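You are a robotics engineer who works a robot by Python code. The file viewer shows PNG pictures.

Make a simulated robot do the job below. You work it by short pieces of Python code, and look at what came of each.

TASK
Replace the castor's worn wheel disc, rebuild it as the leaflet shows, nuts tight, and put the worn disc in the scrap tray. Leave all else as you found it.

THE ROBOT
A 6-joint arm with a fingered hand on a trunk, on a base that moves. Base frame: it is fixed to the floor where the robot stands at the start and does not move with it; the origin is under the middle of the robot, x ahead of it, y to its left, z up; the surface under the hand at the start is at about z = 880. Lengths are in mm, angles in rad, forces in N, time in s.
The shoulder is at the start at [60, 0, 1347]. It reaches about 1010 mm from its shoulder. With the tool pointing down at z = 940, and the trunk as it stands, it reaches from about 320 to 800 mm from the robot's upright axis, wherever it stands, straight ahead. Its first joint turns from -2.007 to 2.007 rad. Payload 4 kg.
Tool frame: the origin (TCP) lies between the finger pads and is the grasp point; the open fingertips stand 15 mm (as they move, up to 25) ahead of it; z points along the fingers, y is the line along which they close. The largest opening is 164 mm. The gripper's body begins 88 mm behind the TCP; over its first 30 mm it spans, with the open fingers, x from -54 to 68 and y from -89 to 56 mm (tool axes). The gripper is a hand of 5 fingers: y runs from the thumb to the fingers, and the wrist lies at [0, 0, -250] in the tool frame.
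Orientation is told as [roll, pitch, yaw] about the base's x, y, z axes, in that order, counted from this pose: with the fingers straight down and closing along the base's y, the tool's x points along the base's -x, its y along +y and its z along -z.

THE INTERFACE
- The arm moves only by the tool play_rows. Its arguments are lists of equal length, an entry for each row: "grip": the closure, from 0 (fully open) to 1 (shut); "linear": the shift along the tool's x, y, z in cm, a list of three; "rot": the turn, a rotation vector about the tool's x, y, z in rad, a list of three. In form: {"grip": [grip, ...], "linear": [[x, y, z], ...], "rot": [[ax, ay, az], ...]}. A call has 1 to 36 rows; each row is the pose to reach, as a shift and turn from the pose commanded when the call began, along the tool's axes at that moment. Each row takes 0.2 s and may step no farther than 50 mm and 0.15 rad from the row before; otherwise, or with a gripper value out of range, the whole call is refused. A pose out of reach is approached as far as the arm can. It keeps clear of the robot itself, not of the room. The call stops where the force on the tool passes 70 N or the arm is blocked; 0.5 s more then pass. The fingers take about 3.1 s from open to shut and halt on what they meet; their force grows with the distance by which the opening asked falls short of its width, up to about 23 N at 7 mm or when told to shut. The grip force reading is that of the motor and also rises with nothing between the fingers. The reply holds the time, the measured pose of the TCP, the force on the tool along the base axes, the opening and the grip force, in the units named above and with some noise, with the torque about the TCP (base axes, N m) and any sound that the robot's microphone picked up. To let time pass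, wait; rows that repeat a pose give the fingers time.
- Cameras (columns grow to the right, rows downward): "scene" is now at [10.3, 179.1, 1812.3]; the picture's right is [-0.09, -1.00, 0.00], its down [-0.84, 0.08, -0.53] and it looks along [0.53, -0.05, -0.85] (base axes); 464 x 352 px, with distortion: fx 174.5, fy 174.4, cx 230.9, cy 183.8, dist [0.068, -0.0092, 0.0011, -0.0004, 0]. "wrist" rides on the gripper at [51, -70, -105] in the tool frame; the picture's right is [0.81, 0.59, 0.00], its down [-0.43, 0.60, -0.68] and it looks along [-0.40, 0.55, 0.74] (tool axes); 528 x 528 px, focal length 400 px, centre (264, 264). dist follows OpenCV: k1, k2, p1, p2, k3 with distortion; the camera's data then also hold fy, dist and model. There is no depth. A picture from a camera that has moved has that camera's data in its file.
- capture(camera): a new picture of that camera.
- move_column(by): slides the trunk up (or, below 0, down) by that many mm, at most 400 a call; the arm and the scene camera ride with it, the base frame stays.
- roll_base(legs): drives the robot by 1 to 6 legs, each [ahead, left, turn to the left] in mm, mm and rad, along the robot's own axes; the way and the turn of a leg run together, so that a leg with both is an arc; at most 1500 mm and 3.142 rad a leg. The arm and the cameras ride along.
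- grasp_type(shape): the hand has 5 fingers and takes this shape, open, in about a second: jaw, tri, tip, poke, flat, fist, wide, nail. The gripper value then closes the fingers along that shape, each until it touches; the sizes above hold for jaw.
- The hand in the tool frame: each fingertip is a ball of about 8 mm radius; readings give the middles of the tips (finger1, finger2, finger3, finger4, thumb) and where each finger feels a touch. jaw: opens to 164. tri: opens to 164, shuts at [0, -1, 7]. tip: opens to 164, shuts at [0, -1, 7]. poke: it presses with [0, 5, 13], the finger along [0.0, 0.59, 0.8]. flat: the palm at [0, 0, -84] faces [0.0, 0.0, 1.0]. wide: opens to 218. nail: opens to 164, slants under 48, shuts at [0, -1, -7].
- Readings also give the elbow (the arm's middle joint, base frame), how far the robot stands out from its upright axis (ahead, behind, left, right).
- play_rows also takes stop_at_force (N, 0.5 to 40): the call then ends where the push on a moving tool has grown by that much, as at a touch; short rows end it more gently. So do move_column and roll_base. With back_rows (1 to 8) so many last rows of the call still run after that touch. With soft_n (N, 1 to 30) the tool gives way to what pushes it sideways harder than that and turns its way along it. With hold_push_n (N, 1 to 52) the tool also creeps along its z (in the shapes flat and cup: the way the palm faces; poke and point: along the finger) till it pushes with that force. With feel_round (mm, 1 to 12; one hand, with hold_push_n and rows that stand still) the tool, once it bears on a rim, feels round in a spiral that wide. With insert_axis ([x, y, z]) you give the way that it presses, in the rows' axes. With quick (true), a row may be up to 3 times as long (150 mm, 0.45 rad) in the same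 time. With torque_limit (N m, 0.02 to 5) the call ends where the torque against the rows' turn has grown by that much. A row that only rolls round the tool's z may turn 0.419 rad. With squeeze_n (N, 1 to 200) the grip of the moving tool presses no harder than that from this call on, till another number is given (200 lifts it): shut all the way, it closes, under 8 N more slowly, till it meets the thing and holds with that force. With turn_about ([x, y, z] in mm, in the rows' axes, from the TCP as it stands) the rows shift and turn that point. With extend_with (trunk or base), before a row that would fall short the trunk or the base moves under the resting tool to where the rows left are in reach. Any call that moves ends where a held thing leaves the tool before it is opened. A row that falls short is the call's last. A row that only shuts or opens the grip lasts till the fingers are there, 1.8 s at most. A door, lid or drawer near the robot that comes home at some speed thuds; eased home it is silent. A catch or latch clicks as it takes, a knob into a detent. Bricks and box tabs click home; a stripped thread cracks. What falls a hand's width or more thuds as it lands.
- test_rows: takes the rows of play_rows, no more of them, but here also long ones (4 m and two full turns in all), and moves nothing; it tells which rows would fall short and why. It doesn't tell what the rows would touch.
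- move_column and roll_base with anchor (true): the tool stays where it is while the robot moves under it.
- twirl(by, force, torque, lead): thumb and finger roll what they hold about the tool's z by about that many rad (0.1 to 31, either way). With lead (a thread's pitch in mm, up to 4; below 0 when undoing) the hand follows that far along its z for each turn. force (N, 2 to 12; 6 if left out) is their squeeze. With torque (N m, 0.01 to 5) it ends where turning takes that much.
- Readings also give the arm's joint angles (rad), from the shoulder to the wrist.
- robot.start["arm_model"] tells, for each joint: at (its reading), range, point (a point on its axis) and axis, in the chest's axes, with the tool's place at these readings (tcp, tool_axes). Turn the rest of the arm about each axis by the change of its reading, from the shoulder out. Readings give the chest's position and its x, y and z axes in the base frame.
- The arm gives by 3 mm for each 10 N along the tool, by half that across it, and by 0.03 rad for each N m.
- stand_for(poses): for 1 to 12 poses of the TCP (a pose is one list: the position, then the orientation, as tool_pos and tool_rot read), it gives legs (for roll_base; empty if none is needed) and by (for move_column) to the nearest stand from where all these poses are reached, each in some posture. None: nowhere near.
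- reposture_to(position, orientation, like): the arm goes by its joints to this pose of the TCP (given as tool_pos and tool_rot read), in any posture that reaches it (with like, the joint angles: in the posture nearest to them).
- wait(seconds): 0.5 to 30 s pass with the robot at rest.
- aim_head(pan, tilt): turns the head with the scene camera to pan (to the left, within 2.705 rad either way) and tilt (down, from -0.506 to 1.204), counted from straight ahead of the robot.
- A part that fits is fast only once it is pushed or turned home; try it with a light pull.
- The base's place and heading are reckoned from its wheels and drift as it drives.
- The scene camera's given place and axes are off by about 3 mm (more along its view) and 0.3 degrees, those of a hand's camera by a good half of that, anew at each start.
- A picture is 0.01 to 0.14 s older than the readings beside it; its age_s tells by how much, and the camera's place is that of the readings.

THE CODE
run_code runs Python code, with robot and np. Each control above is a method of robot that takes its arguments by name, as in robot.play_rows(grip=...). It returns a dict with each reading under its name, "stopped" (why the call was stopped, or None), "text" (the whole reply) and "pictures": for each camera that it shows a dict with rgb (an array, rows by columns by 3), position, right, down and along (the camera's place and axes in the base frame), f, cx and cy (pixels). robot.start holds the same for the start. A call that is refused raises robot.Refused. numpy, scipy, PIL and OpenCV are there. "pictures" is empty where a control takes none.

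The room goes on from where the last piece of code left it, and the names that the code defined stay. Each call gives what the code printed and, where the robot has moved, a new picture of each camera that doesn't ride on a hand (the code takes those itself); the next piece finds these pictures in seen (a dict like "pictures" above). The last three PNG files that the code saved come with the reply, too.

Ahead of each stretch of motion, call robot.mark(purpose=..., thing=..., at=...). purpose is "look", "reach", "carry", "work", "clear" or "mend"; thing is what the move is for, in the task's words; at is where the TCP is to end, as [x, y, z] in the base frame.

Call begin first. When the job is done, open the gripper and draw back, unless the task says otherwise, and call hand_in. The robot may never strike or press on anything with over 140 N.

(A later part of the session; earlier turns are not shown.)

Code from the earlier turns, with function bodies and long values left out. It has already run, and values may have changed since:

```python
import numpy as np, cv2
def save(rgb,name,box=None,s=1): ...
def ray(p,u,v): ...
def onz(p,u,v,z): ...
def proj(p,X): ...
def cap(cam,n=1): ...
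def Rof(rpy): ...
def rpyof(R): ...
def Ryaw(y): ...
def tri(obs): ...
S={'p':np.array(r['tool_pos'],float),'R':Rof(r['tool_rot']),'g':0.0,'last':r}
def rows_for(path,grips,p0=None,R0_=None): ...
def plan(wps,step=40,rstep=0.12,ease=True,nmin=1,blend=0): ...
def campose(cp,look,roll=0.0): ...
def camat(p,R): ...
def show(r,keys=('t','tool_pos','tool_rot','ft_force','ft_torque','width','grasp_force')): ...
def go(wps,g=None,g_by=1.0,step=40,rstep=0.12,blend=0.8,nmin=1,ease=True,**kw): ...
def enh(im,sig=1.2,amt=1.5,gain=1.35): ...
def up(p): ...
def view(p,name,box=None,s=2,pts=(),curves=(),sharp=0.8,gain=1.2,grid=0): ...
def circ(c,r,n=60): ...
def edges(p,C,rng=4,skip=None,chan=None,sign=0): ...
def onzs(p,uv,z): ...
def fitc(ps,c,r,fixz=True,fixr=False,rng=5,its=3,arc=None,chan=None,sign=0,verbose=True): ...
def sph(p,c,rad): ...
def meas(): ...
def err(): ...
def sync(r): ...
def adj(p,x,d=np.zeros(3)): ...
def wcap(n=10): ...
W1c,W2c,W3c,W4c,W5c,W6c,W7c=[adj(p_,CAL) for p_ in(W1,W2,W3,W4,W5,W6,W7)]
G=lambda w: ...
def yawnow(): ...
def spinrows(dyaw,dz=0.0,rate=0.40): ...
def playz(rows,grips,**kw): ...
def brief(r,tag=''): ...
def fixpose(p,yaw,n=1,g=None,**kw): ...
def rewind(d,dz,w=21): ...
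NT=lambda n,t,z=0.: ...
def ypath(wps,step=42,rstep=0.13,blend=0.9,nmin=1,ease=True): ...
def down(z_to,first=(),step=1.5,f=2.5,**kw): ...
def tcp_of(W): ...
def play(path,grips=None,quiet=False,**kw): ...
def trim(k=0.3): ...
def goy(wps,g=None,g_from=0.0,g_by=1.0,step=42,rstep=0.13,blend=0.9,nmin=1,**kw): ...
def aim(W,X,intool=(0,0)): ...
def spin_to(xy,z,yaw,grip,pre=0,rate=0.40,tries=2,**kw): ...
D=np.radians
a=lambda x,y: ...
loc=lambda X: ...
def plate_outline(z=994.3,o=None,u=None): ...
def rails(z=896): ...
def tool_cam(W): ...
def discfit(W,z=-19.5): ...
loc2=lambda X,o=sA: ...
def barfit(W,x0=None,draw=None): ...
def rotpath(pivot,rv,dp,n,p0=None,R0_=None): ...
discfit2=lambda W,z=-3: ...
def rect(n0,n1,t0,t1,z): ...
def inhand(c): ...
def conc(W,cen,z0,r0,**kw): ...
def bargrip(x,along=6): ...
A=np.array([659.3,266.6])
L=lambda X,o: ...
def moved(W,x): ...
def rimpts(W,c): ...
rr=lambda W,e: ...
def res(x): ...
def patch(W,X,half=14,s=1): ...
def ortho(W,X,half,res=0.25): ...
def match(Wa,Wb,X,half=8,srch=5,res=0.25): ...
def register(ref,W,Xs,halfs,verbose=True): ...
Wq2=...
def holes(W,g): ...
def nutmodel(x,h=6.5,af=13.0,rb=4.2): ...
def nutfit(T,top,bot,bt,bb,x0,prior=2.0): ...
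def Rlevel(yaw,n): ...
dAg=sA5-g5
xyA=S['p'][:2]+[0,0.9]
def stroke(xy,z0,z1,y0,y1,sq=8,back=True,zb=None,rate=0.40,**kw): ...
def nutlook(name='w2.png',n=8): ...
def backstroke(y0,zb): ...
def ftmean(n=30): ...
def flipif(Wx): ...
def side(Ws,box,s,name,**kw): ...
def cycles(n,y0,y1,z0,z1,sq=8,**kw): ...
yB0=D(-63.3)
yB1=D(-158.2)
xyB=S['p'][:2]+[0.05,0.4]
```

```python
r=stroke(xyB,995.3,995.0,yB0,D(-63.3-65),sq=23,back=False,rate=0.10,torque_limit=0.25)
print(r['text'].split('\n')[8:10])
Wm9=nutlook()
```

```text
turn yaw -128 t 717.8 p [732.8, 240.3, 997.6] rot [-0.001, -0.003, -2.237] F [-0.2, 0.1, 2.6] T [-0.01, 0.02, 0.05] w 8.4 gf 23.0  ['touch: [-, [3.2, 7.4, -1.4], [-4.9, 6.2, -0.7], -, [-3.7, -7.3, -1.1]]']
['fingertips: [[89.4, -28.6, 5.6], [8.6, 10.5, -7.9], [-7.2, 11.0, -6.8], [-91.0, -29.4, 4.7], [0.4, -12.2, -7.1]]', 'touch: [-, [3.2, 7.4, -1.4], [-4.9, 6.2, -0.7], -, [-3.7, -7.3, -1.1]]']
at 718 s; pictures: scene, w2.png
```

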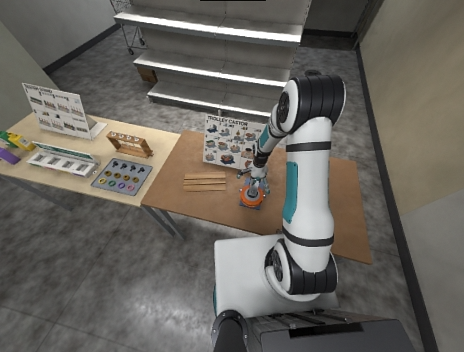

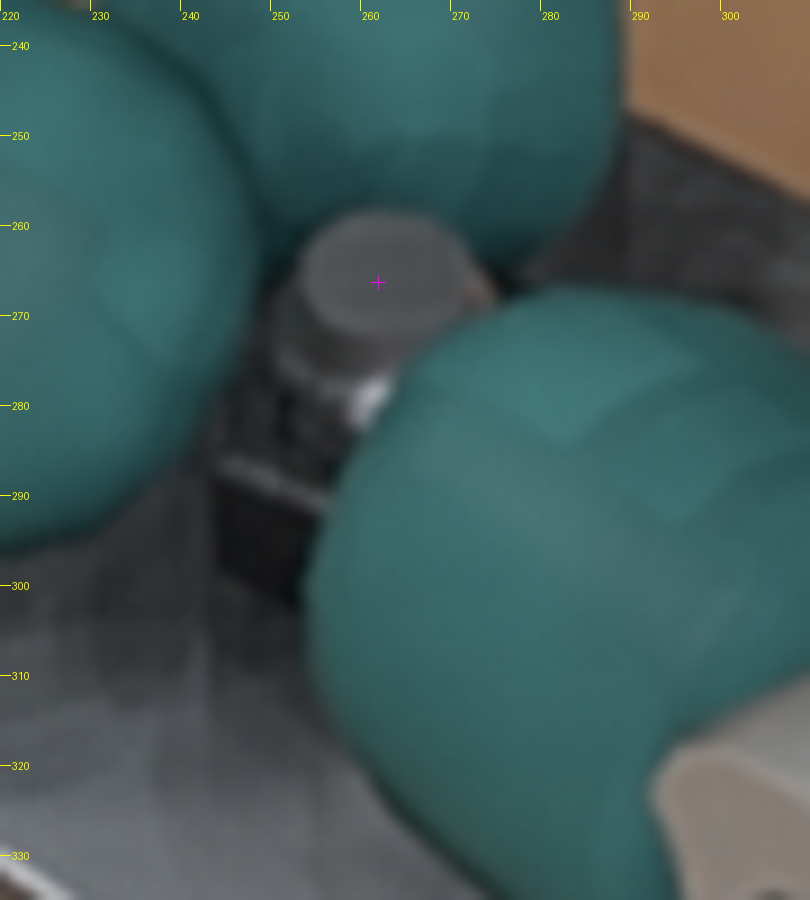

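```python
rows=[(0.02*min(k,5),0.0625*k) for k in range(1,8)];rows+=[rows[-1]]*2
r=playz(rows,[1.0]*len(rows),squeeze_n=23,torque_limit=0.3);brief(r,'yaw %.0f'%np.degrees(yawnow()))
print([l for l in r['text'].split('\n') if l.startswith(('mean','finger'))])
Wm10=nutlook()
```

```text
yaw -153 t 719.7 p [733.1, 240.3, 997.5] rot [0.0, 0.001, -2.667] F [1.1, -0.4, 7.2] T [0.0, -0.04, 0.06] w 8.4 gf 22.8  ['touch: [-, [3.3, 7.5, -0.7], [-4.1, 7.4, -1.0], -, [-1.6, -6.1, -2.3]]']
['mean force: [0.61, -0.17, 7.05]', 'fingertips: [[89.4, -28.6, 5.6], [8.6, 10.5, -7.9], [-7.2, 11.0, -6.8], [-91.0, -29.4, 4.7], [0.3, -11.2, -8.0]]']
at 720 s; pictures: scene, w2.png
```

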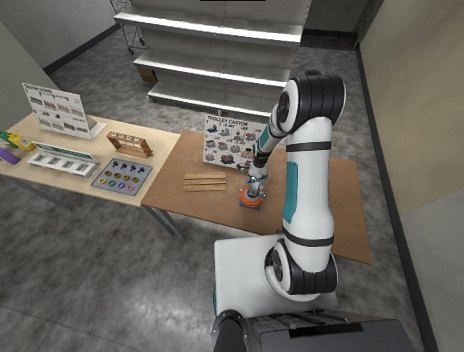

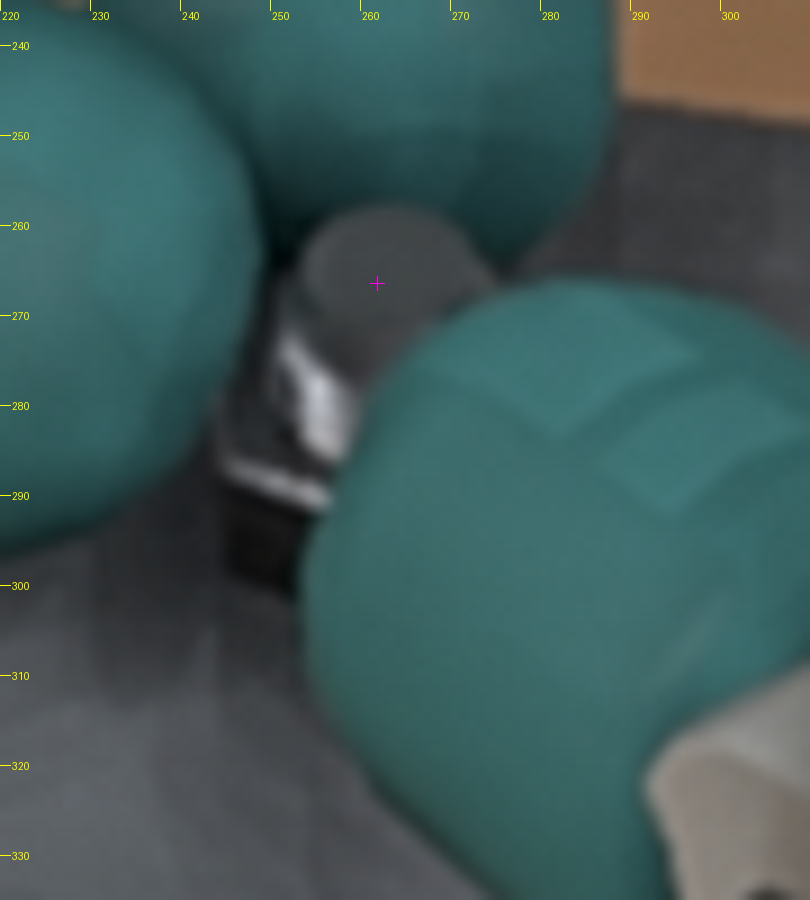

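```python
r=backstroke(yB0,995.8)
Wm11=nutlook('w1.png')
r=stroke(xyB,995.0,993.9,yB0,D(-63.3-60),sq=23,back=False,rate=0.10,torque_limit=0.25)
print(r['text'].split('\n')[8:10])
Wm12=nutlook()
```

```text
back yaw -63 t 723.0 p [732.8, 240.2, 997.3] rot [-0.006, 0.001, -1.097] F [0.3, 0.0, -0.3] T [0.02, -0.02, 0.0] w 24.8 gf 0.1  []
turn yaw -123 t 728.1 p [733.7, 242.1, 996.7] rot [0.004, 0.003, -2.144] F [1.8, 2.8, 5.1] T [-0.02, -0.01, 0.21] w 7.6 gf 22.9  ['touch: [-, [3.4, 5.8, -1.2], [-5.3, 6.8, -0.8], -, [1.1, -5.6, -1.9]]']
['fingertips: [[89.1, -28.6, 4.7], [9.5, 8.1, -8.1], [-7.2, 12.1, -6.4], [-99.2, -31.5, -0.3], [0.8, -11.2, -7.6]]', 'touch: [-, [3.4, 5.8, -1.2], [-5.3, 6.8, -0.8], -, [1.1, -5.6, -1.9]]']
at 728 s; pictures: scene, w1.png, w2.png
```

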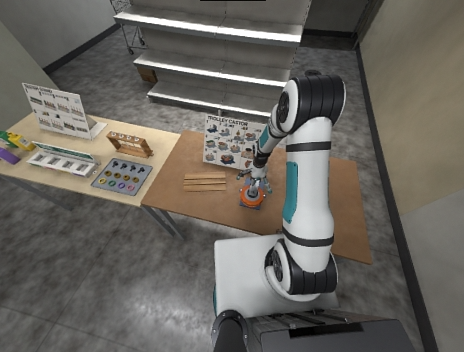

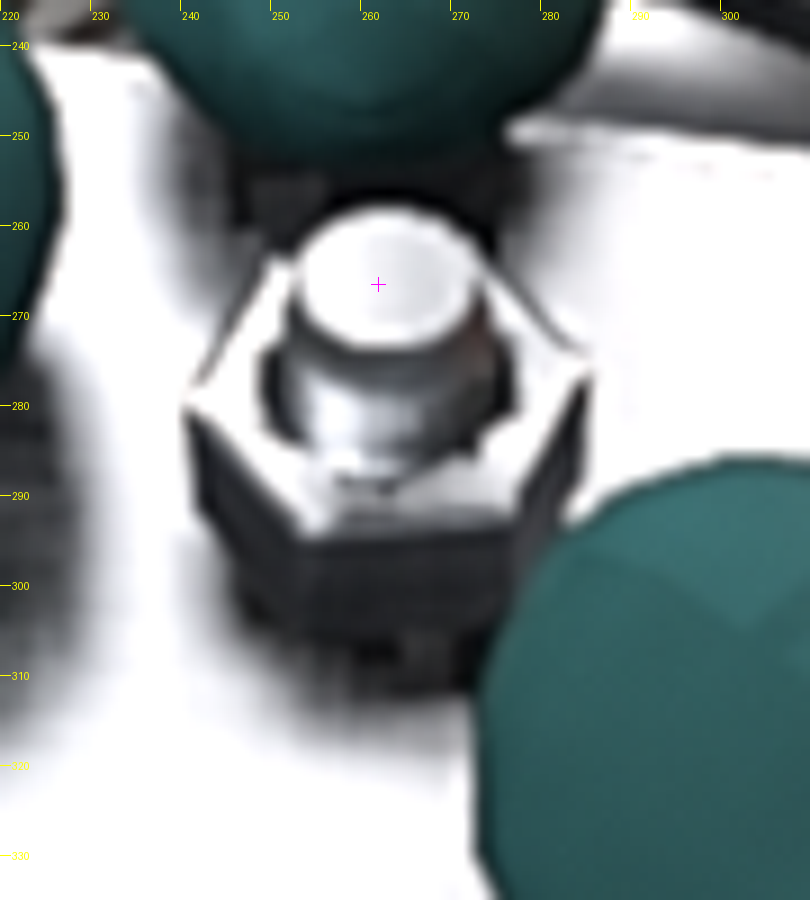

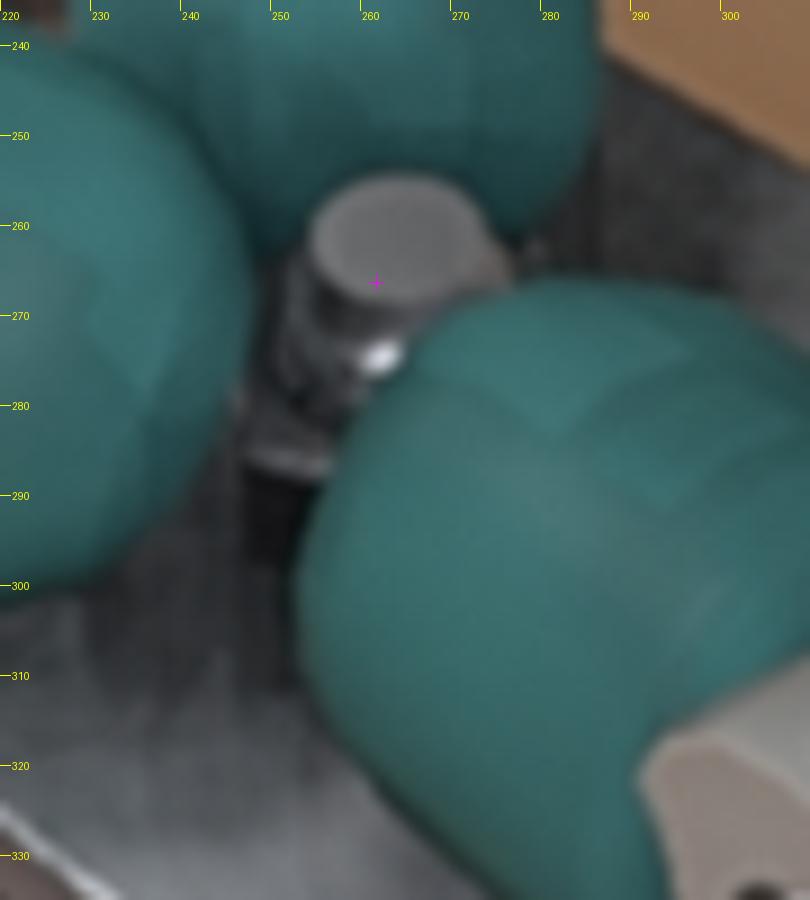

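```python
rows=[(0.006*k,0.0625*k) for k in range(1,8)];rows+=[rows[-1]]*2
r=playz(rows,[1.0]*len(rows),squeeze_n=23,torque_limit=0.3);brief(r,'yaw %.0f'%np.degrees(yawnow()))
print([l for l in r['text'].split('\n') if l.startswith(('mean','finger'))])
Wm13=nutlook()
```

```text
yaw -148 t 730.3 p [730.9, 239.4, 995.9] rot [-0.007, 0.001, -2.586] F [-5.0, -1.9, 8.3] T [0.03, 0.0, 0.06] w 7.8 gf 23.0  ['touch: [-, [2.3, 8.2, -1.3], [-4.9, 5.1, -1.8], -, [2.0, -6.7, -0.6]]']
['mean force: [-4.3, -1.11, 7.98]', 'fingertips: [[89.1, -28.6, 4.7], [3.5, 14.3, -8.1], [-9.9, 7.6, -7.8], [-99.2, -31.5, -0.3], [0.4, -10.8, -7.1]]']
at 730 s; pictures: scene, w2.png
```

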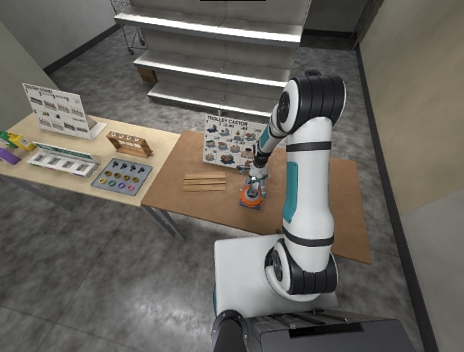

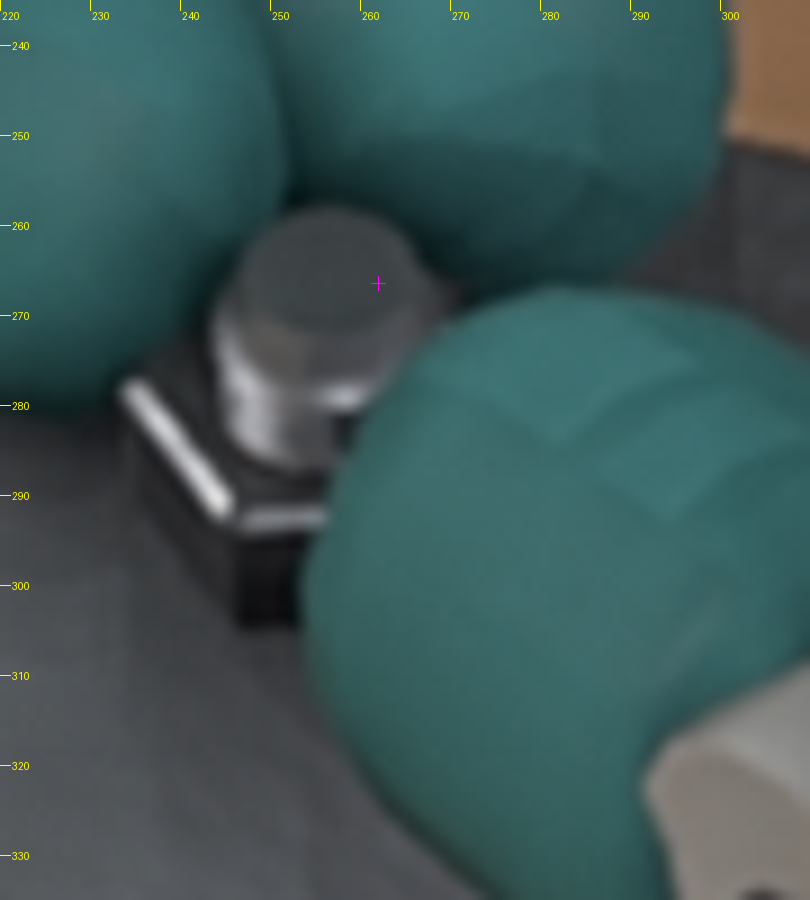

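```python
robot.mark(purpose='clear',thing='second nut',at=[xyB[0],xyB[1],1016])
p=S['p'].copy();R_=S['R']
r=play([(np.array([p[0],p[1],995.5]),R_),(np.array([p[0],p[1],996.3]),R_),(np.array([p[0],p[1],997.5]),R_)],G(25))
Wm14=nutlook('w1.png')
if not r['stopped']:
    robot.mark(purpose='reach',thing='first nut',at=[xyA[0],xyA[1],997])
    yA2=D(-90)
    r=goy([((p[0],p[1],1020),D(-142)),((xyA[0],xyA[1],1020),D(-96)),((xyA[0],xyA[1],999),yA2)],step=22,blend=0.6)
    Wm15=nutlook()
    g8,_=fitc([Wm15],[*A,974.6],42.9,fixz=False,fixr=True,rng=6,chan=(1,0,-1),sign=1,its=4,arc=[(-120,120)])
    print('stud top - tcp',g8+dAg-tcp_of(Wm15)[0])
```

```text
cmd [734.05 239.35 997.5 ] t 731.4 p [732.7, 241.1, 998.8] rot [-0.007, -0.002, -2.589] F [-0.8, 0.1, 0.6] T [0.07, 0.01, 0.02] w 22.7 gf 0.0  []
cmd [661.55 266.1  999.  ] t 733.9 p [658.9, 267.3, 1001.9] rot [-0.002, -0.002, -1.569] F [0.3, 0.2, -0.7] T [0.0, -0.01, 0.0] w 25.1 gf 0.1  []
circle [658.76 265.66 973.32] r 42.90 n 63 inl 63 med 0.03
stud top - tcp [0.69 0.04 6.86]
at 734 s; pictures: scene, w1.png, w2.png
```

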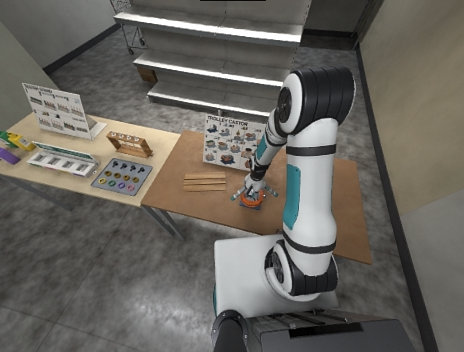

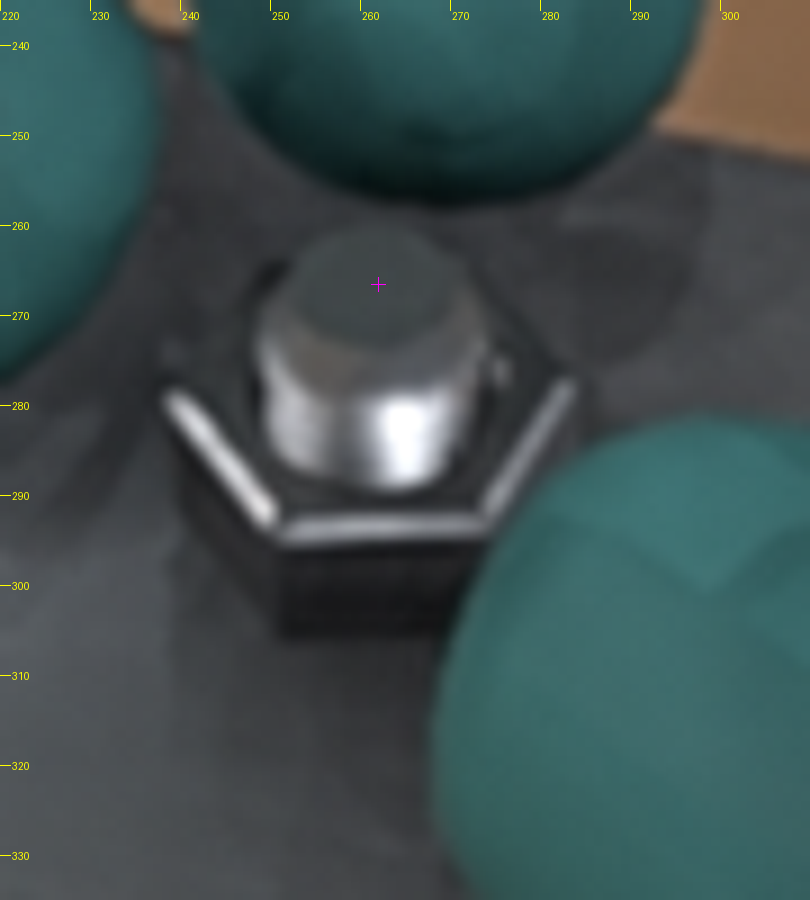

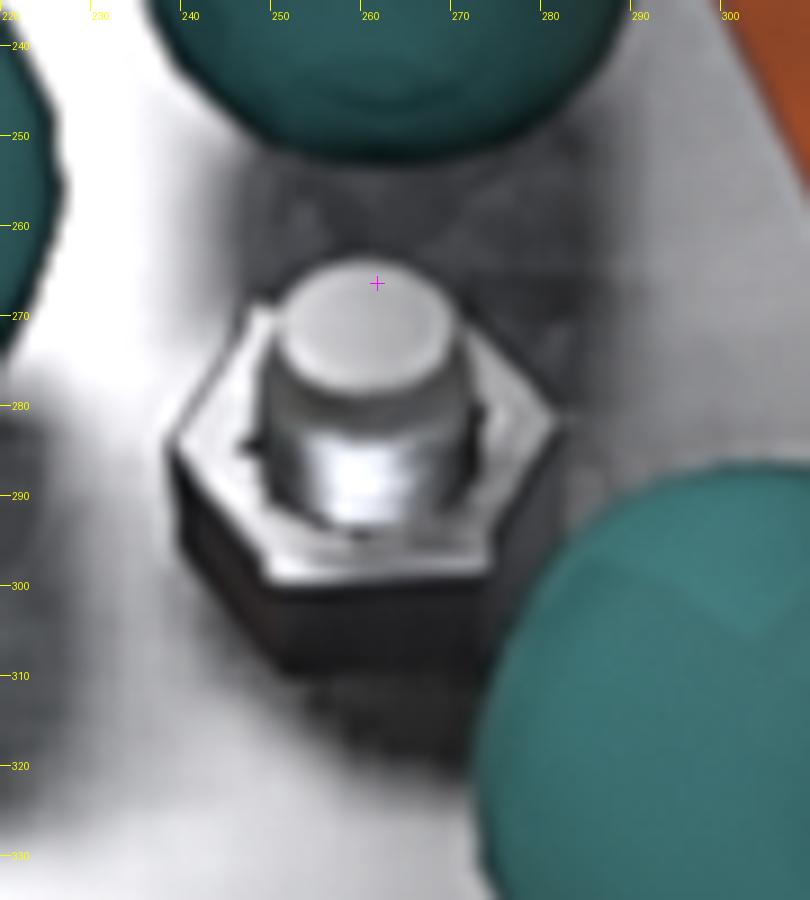

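```python
robot.mark(purpose='work',thing='first nut',at=[xyA[0],xyA[1],995])
xyA2=S['p'][:2]+[0.55,0.1]
r=play([(np.array([*xyA2,z]),S['R']) for z in (997,995.7)],G(24),quiet=True)
r=stroke(xyA2,995.3,994.4,yA2,D(-90-38),sq=23,back=False,rate=0.09,torque_limit=0.3)
print(r['text'].split('\n')[8:10])
Wm16=nutlook()
```

```text
turn yaw -128 t 738.4 p [659.7, 268.1, 997.6] rot [-0.003, 0.0, -2.227] F [-1.1, -0.7, 5.3] T [0.03, -0.03, 0.08] w 9.0 gf 16.6  ['touch: [-, [2.6, 5.5, -1.0], [-4.6, 6.5, -1.7], -, [2.1, -7.0, -1.9]]']
['fingertips: [[98.2, -31.5, 0.2], [8.3, 8.7, -8.4], [-6.4, 11.1, -7.8], [-99.7, -32.3, 0.6], [-0.3, -12.0, -7.6]]', 'touch: [-, [2.6, 5.5, -1.0], [-4.6, 6.5, -1.7], -, [2.1, -7.0, -1.9]]']
at 738 s; pictures: scene, w2.png
```

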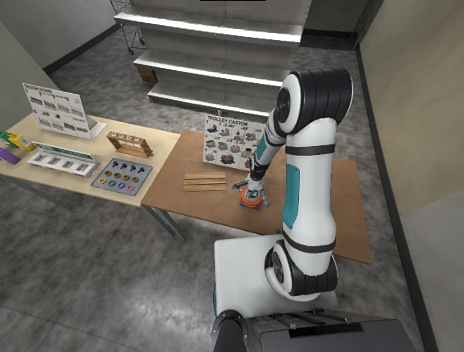

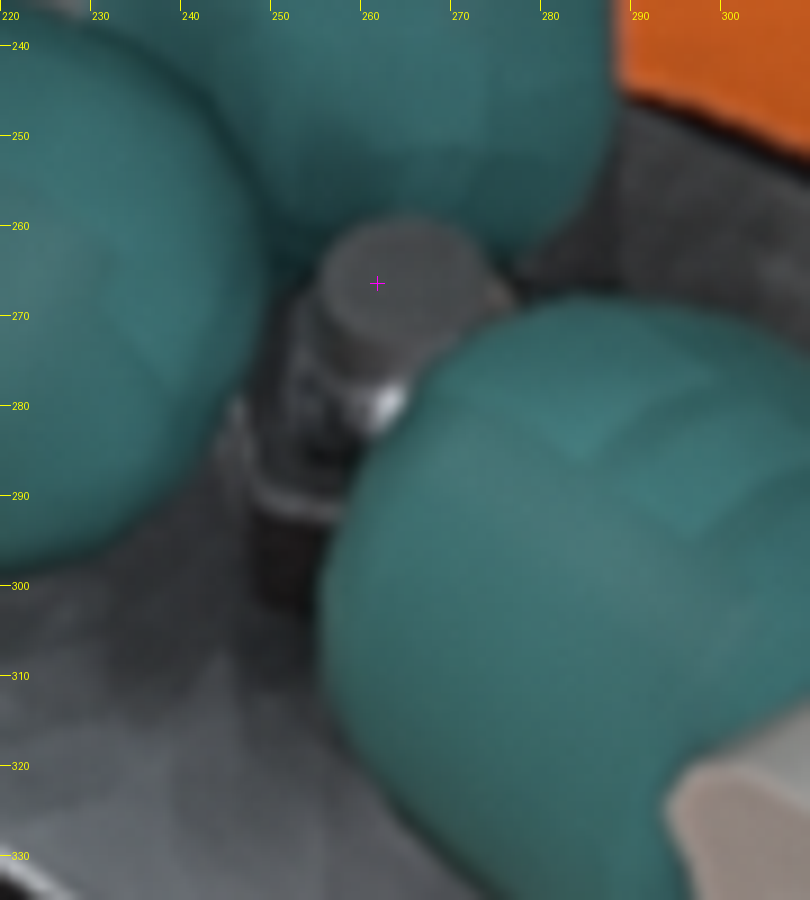

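```python
n=12;rows=[(0.15*min(k,5)/5,D(54)*k/n) for k in range(1,n+1)];rows+=[rows[-1]]
r=playz(rows,[1.0]*len(rows),squeeze_n=23,torque_limit=0.3);brief(r,'yaw %.0f'%np.degrees(yawnow()))
print([l for l in r['text'].split('\n') if l.startswith(('mean','finger'))])
Wm17=nutlook()
```

```text
yaw -182 t 741.2 p [663.7, 266.2, 997.0] rot [0.001, 0.0, 3.113] F [3.9, -4.1, 9.6] T [-0.05, 0.08, 0.13] w 8.4 gf 23.0  ['touch: [-, [0.7, 5.8, -1.4], [-7.2, 6.0, -0.3], -, [-2.9, -7.6, -2.2]]']
['fingertips: [[88.6, -29.0, 5.2], [7.1, 7.0, -8.6], [-6.0, 13.6, -6.9], [-89.2, -29.3, 5.0], [-0.3, -12.0, -7.6]]']
at 741 s; pictures: scene, w2.png
```

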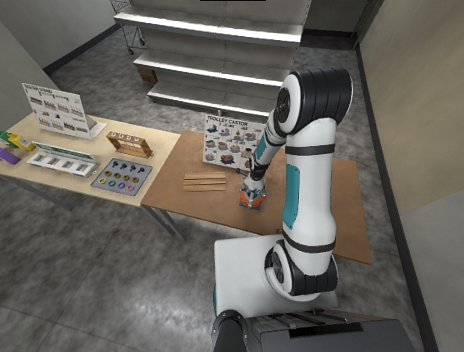

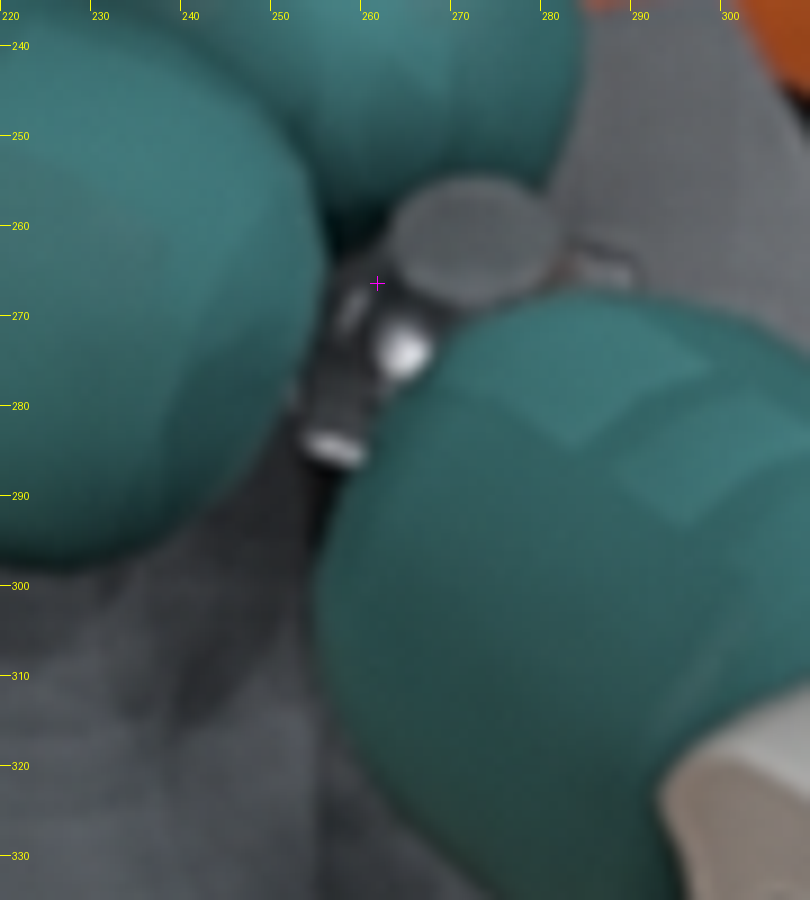

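```python
robot.mark(purpose='clear',thing='first nut',at=[560,330,1090])
p=S['p'].copy();R_=S['R']
r=play([(np.array([p[0],p[1],z]),R_) for z in (995.0,996.3,997.5)],G(27))
Wm18=nutlook('w2.png')
if r['stopped']: print('STOP')
else:
    r=goy([((p[0],p[1],1045),yawnow()),((610,300,1080),D(-140)),((570,340,1085),D(-100))],g=0.0,g_from=0.25,g_by=0.9,step=36)
    r=robot.wait(seconds=0.5);S['last']=r;brief(r)
    Wf=wcap(16);view(Wf,'w1.png',s=2,gain=1.1)
    Sf=cap('scene',12);view(Sf,'w3.png',box=(150,100,390,280),s=4.5)
```

```text
cmd [662.1 266.2 997.5] t 742.3 p [660.1, 267.1, 999.5] rot [-0.002, -0.003, 3.108] F [0.9, 0.4, 0.2] T [0.02, 0.02, 0.01] w 23.2 gf 0.1  []
cmd [ 570.  340. 1085.] t 745.6 p [569.4, 341.1, 1086.0] rot [0.002, -0.001, -1.745] F [0.2, 0.0, 0.3] T [0.02, -0.02, -0.02] w 94.8 gf 0.0  []
 t 746.1 p [569.5, 341.2, 1085.9] rot [0.0, -0.001, -1.746] F [0.5, 0.2, 0.8] T [-0.01, 0.0, 0.03] w 128.6 gf 0.1  []
at 747 s; pictures: scene, w2.png, w1.png, w3.png
```

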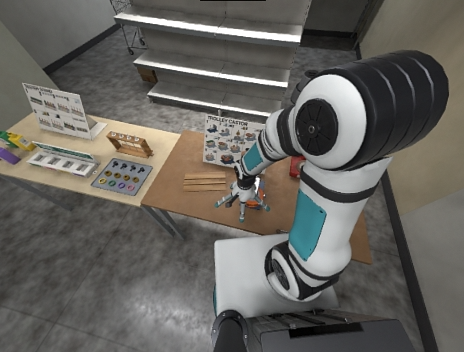

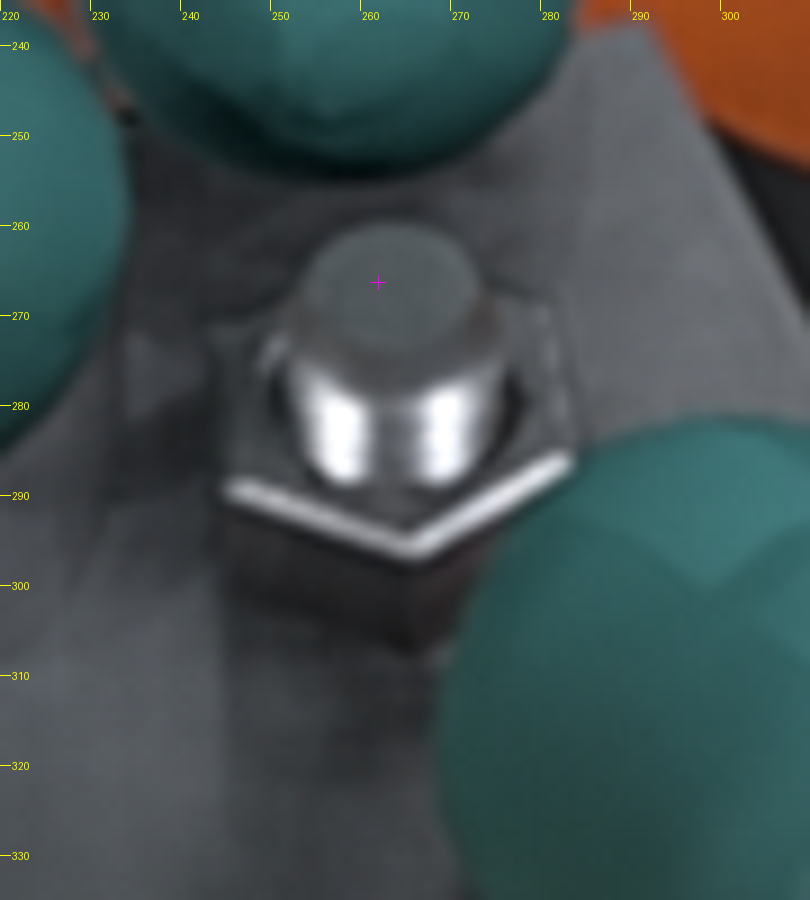

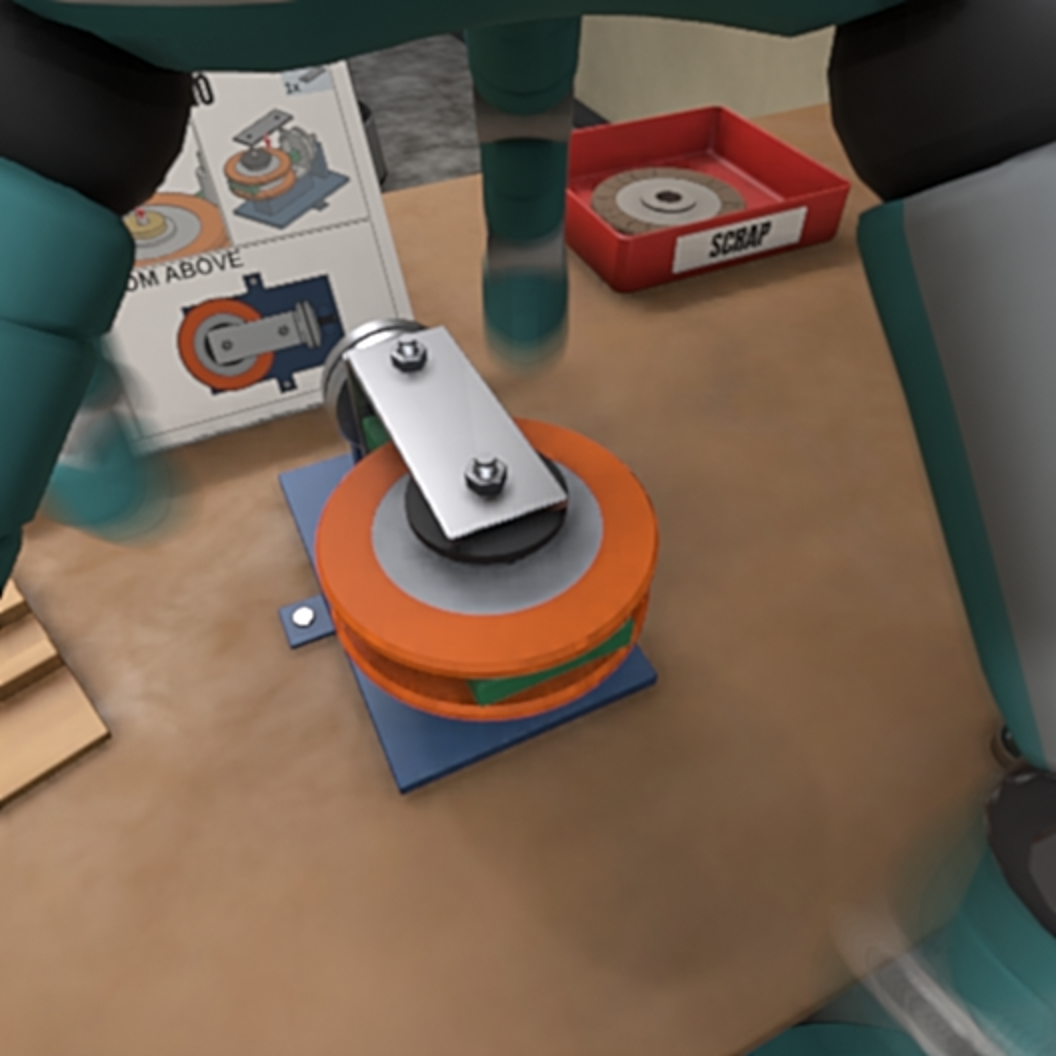

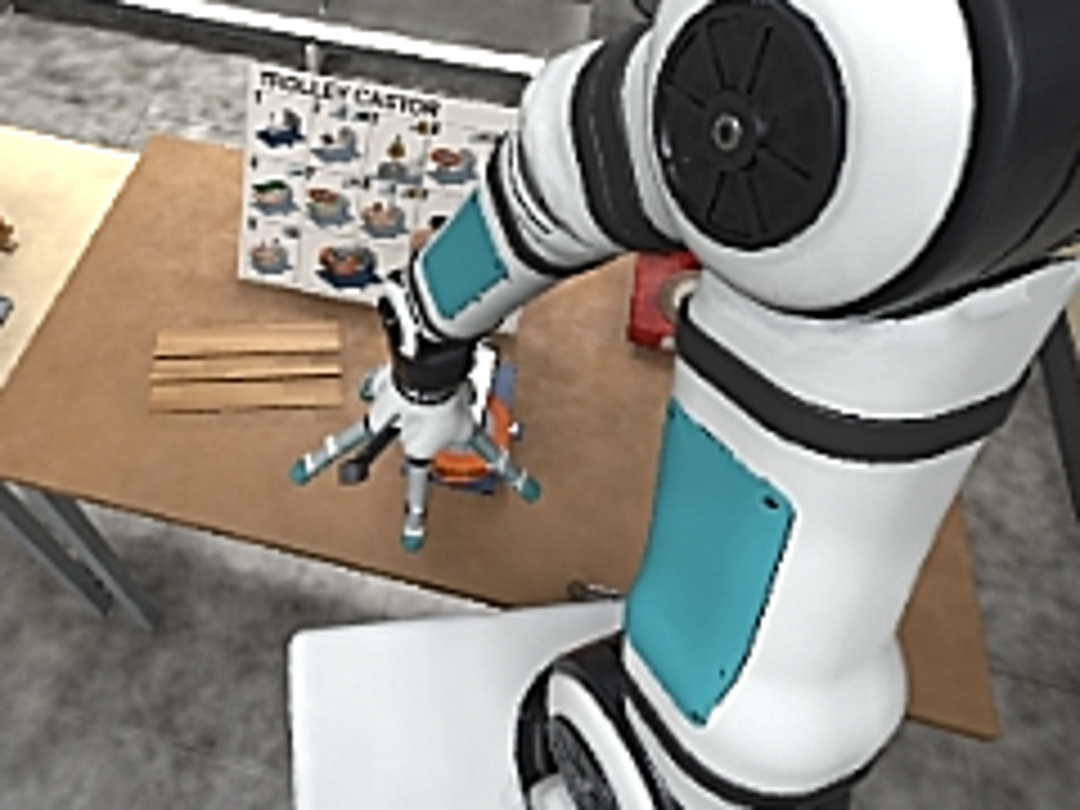

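```python
Wf=wcap(20)
view(Wf,'w1.png',box=(150,145,340,370),s=4.5,gain=1.0)
Wx=flipif(W3c);u,v=proj(Wx,[690,255,985])[0];view(Wx,'w2.png',box=(u-100,v-85,u+100,v+140),s=4.3,gain=1.0)
print('spanner ring now',onz(Wf,1012/2,745/2,886),'earlier',onz(Wq2,625/1.6,366/1.6,886))
q=robot.capture(camera='wrist');print(q['text'][:300])
```

```text
spanner ring now [473.95 148.43 886.  ] earlier [472.23 147.62 886.  ]
taken
at 747 s; pictures: w1.png, w2.png
```

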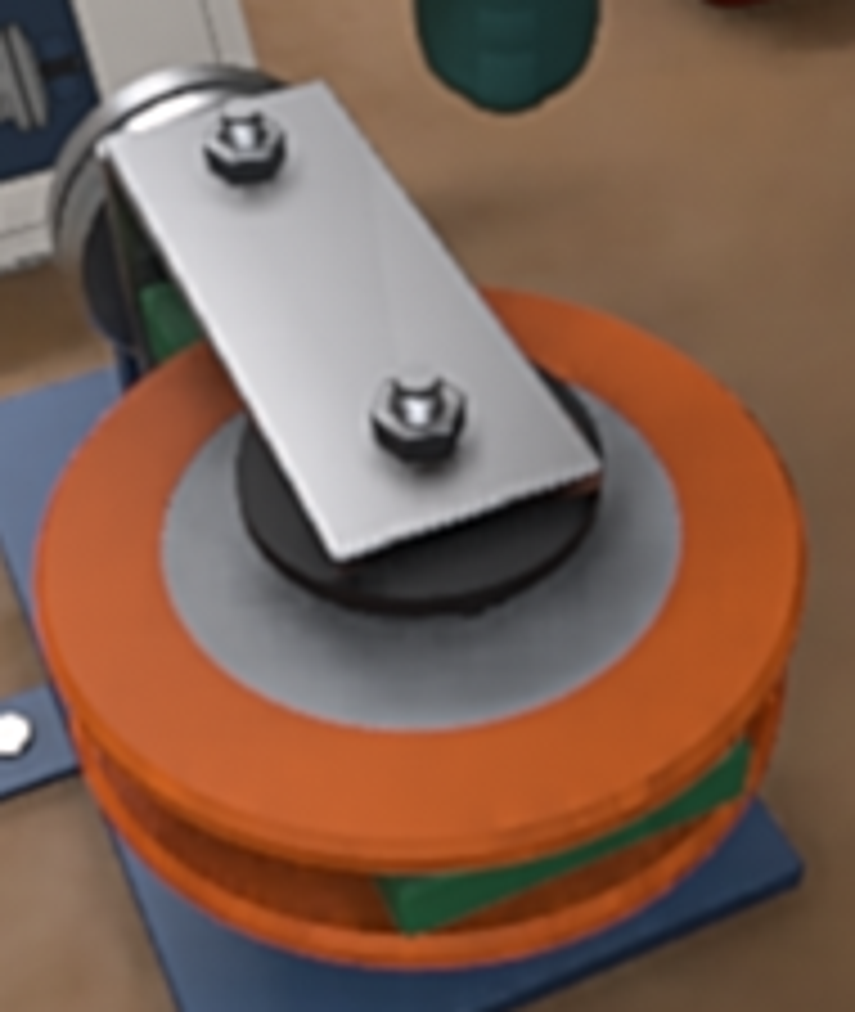

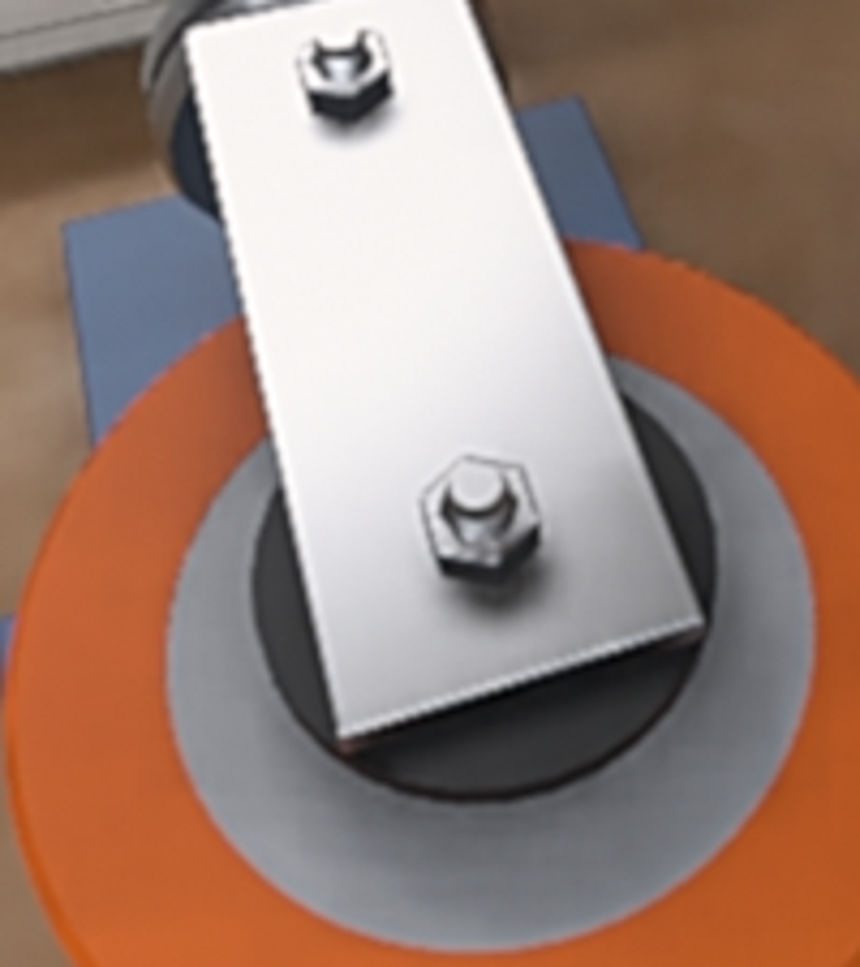

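Request:
hand_in()

```text
Handed in.
```

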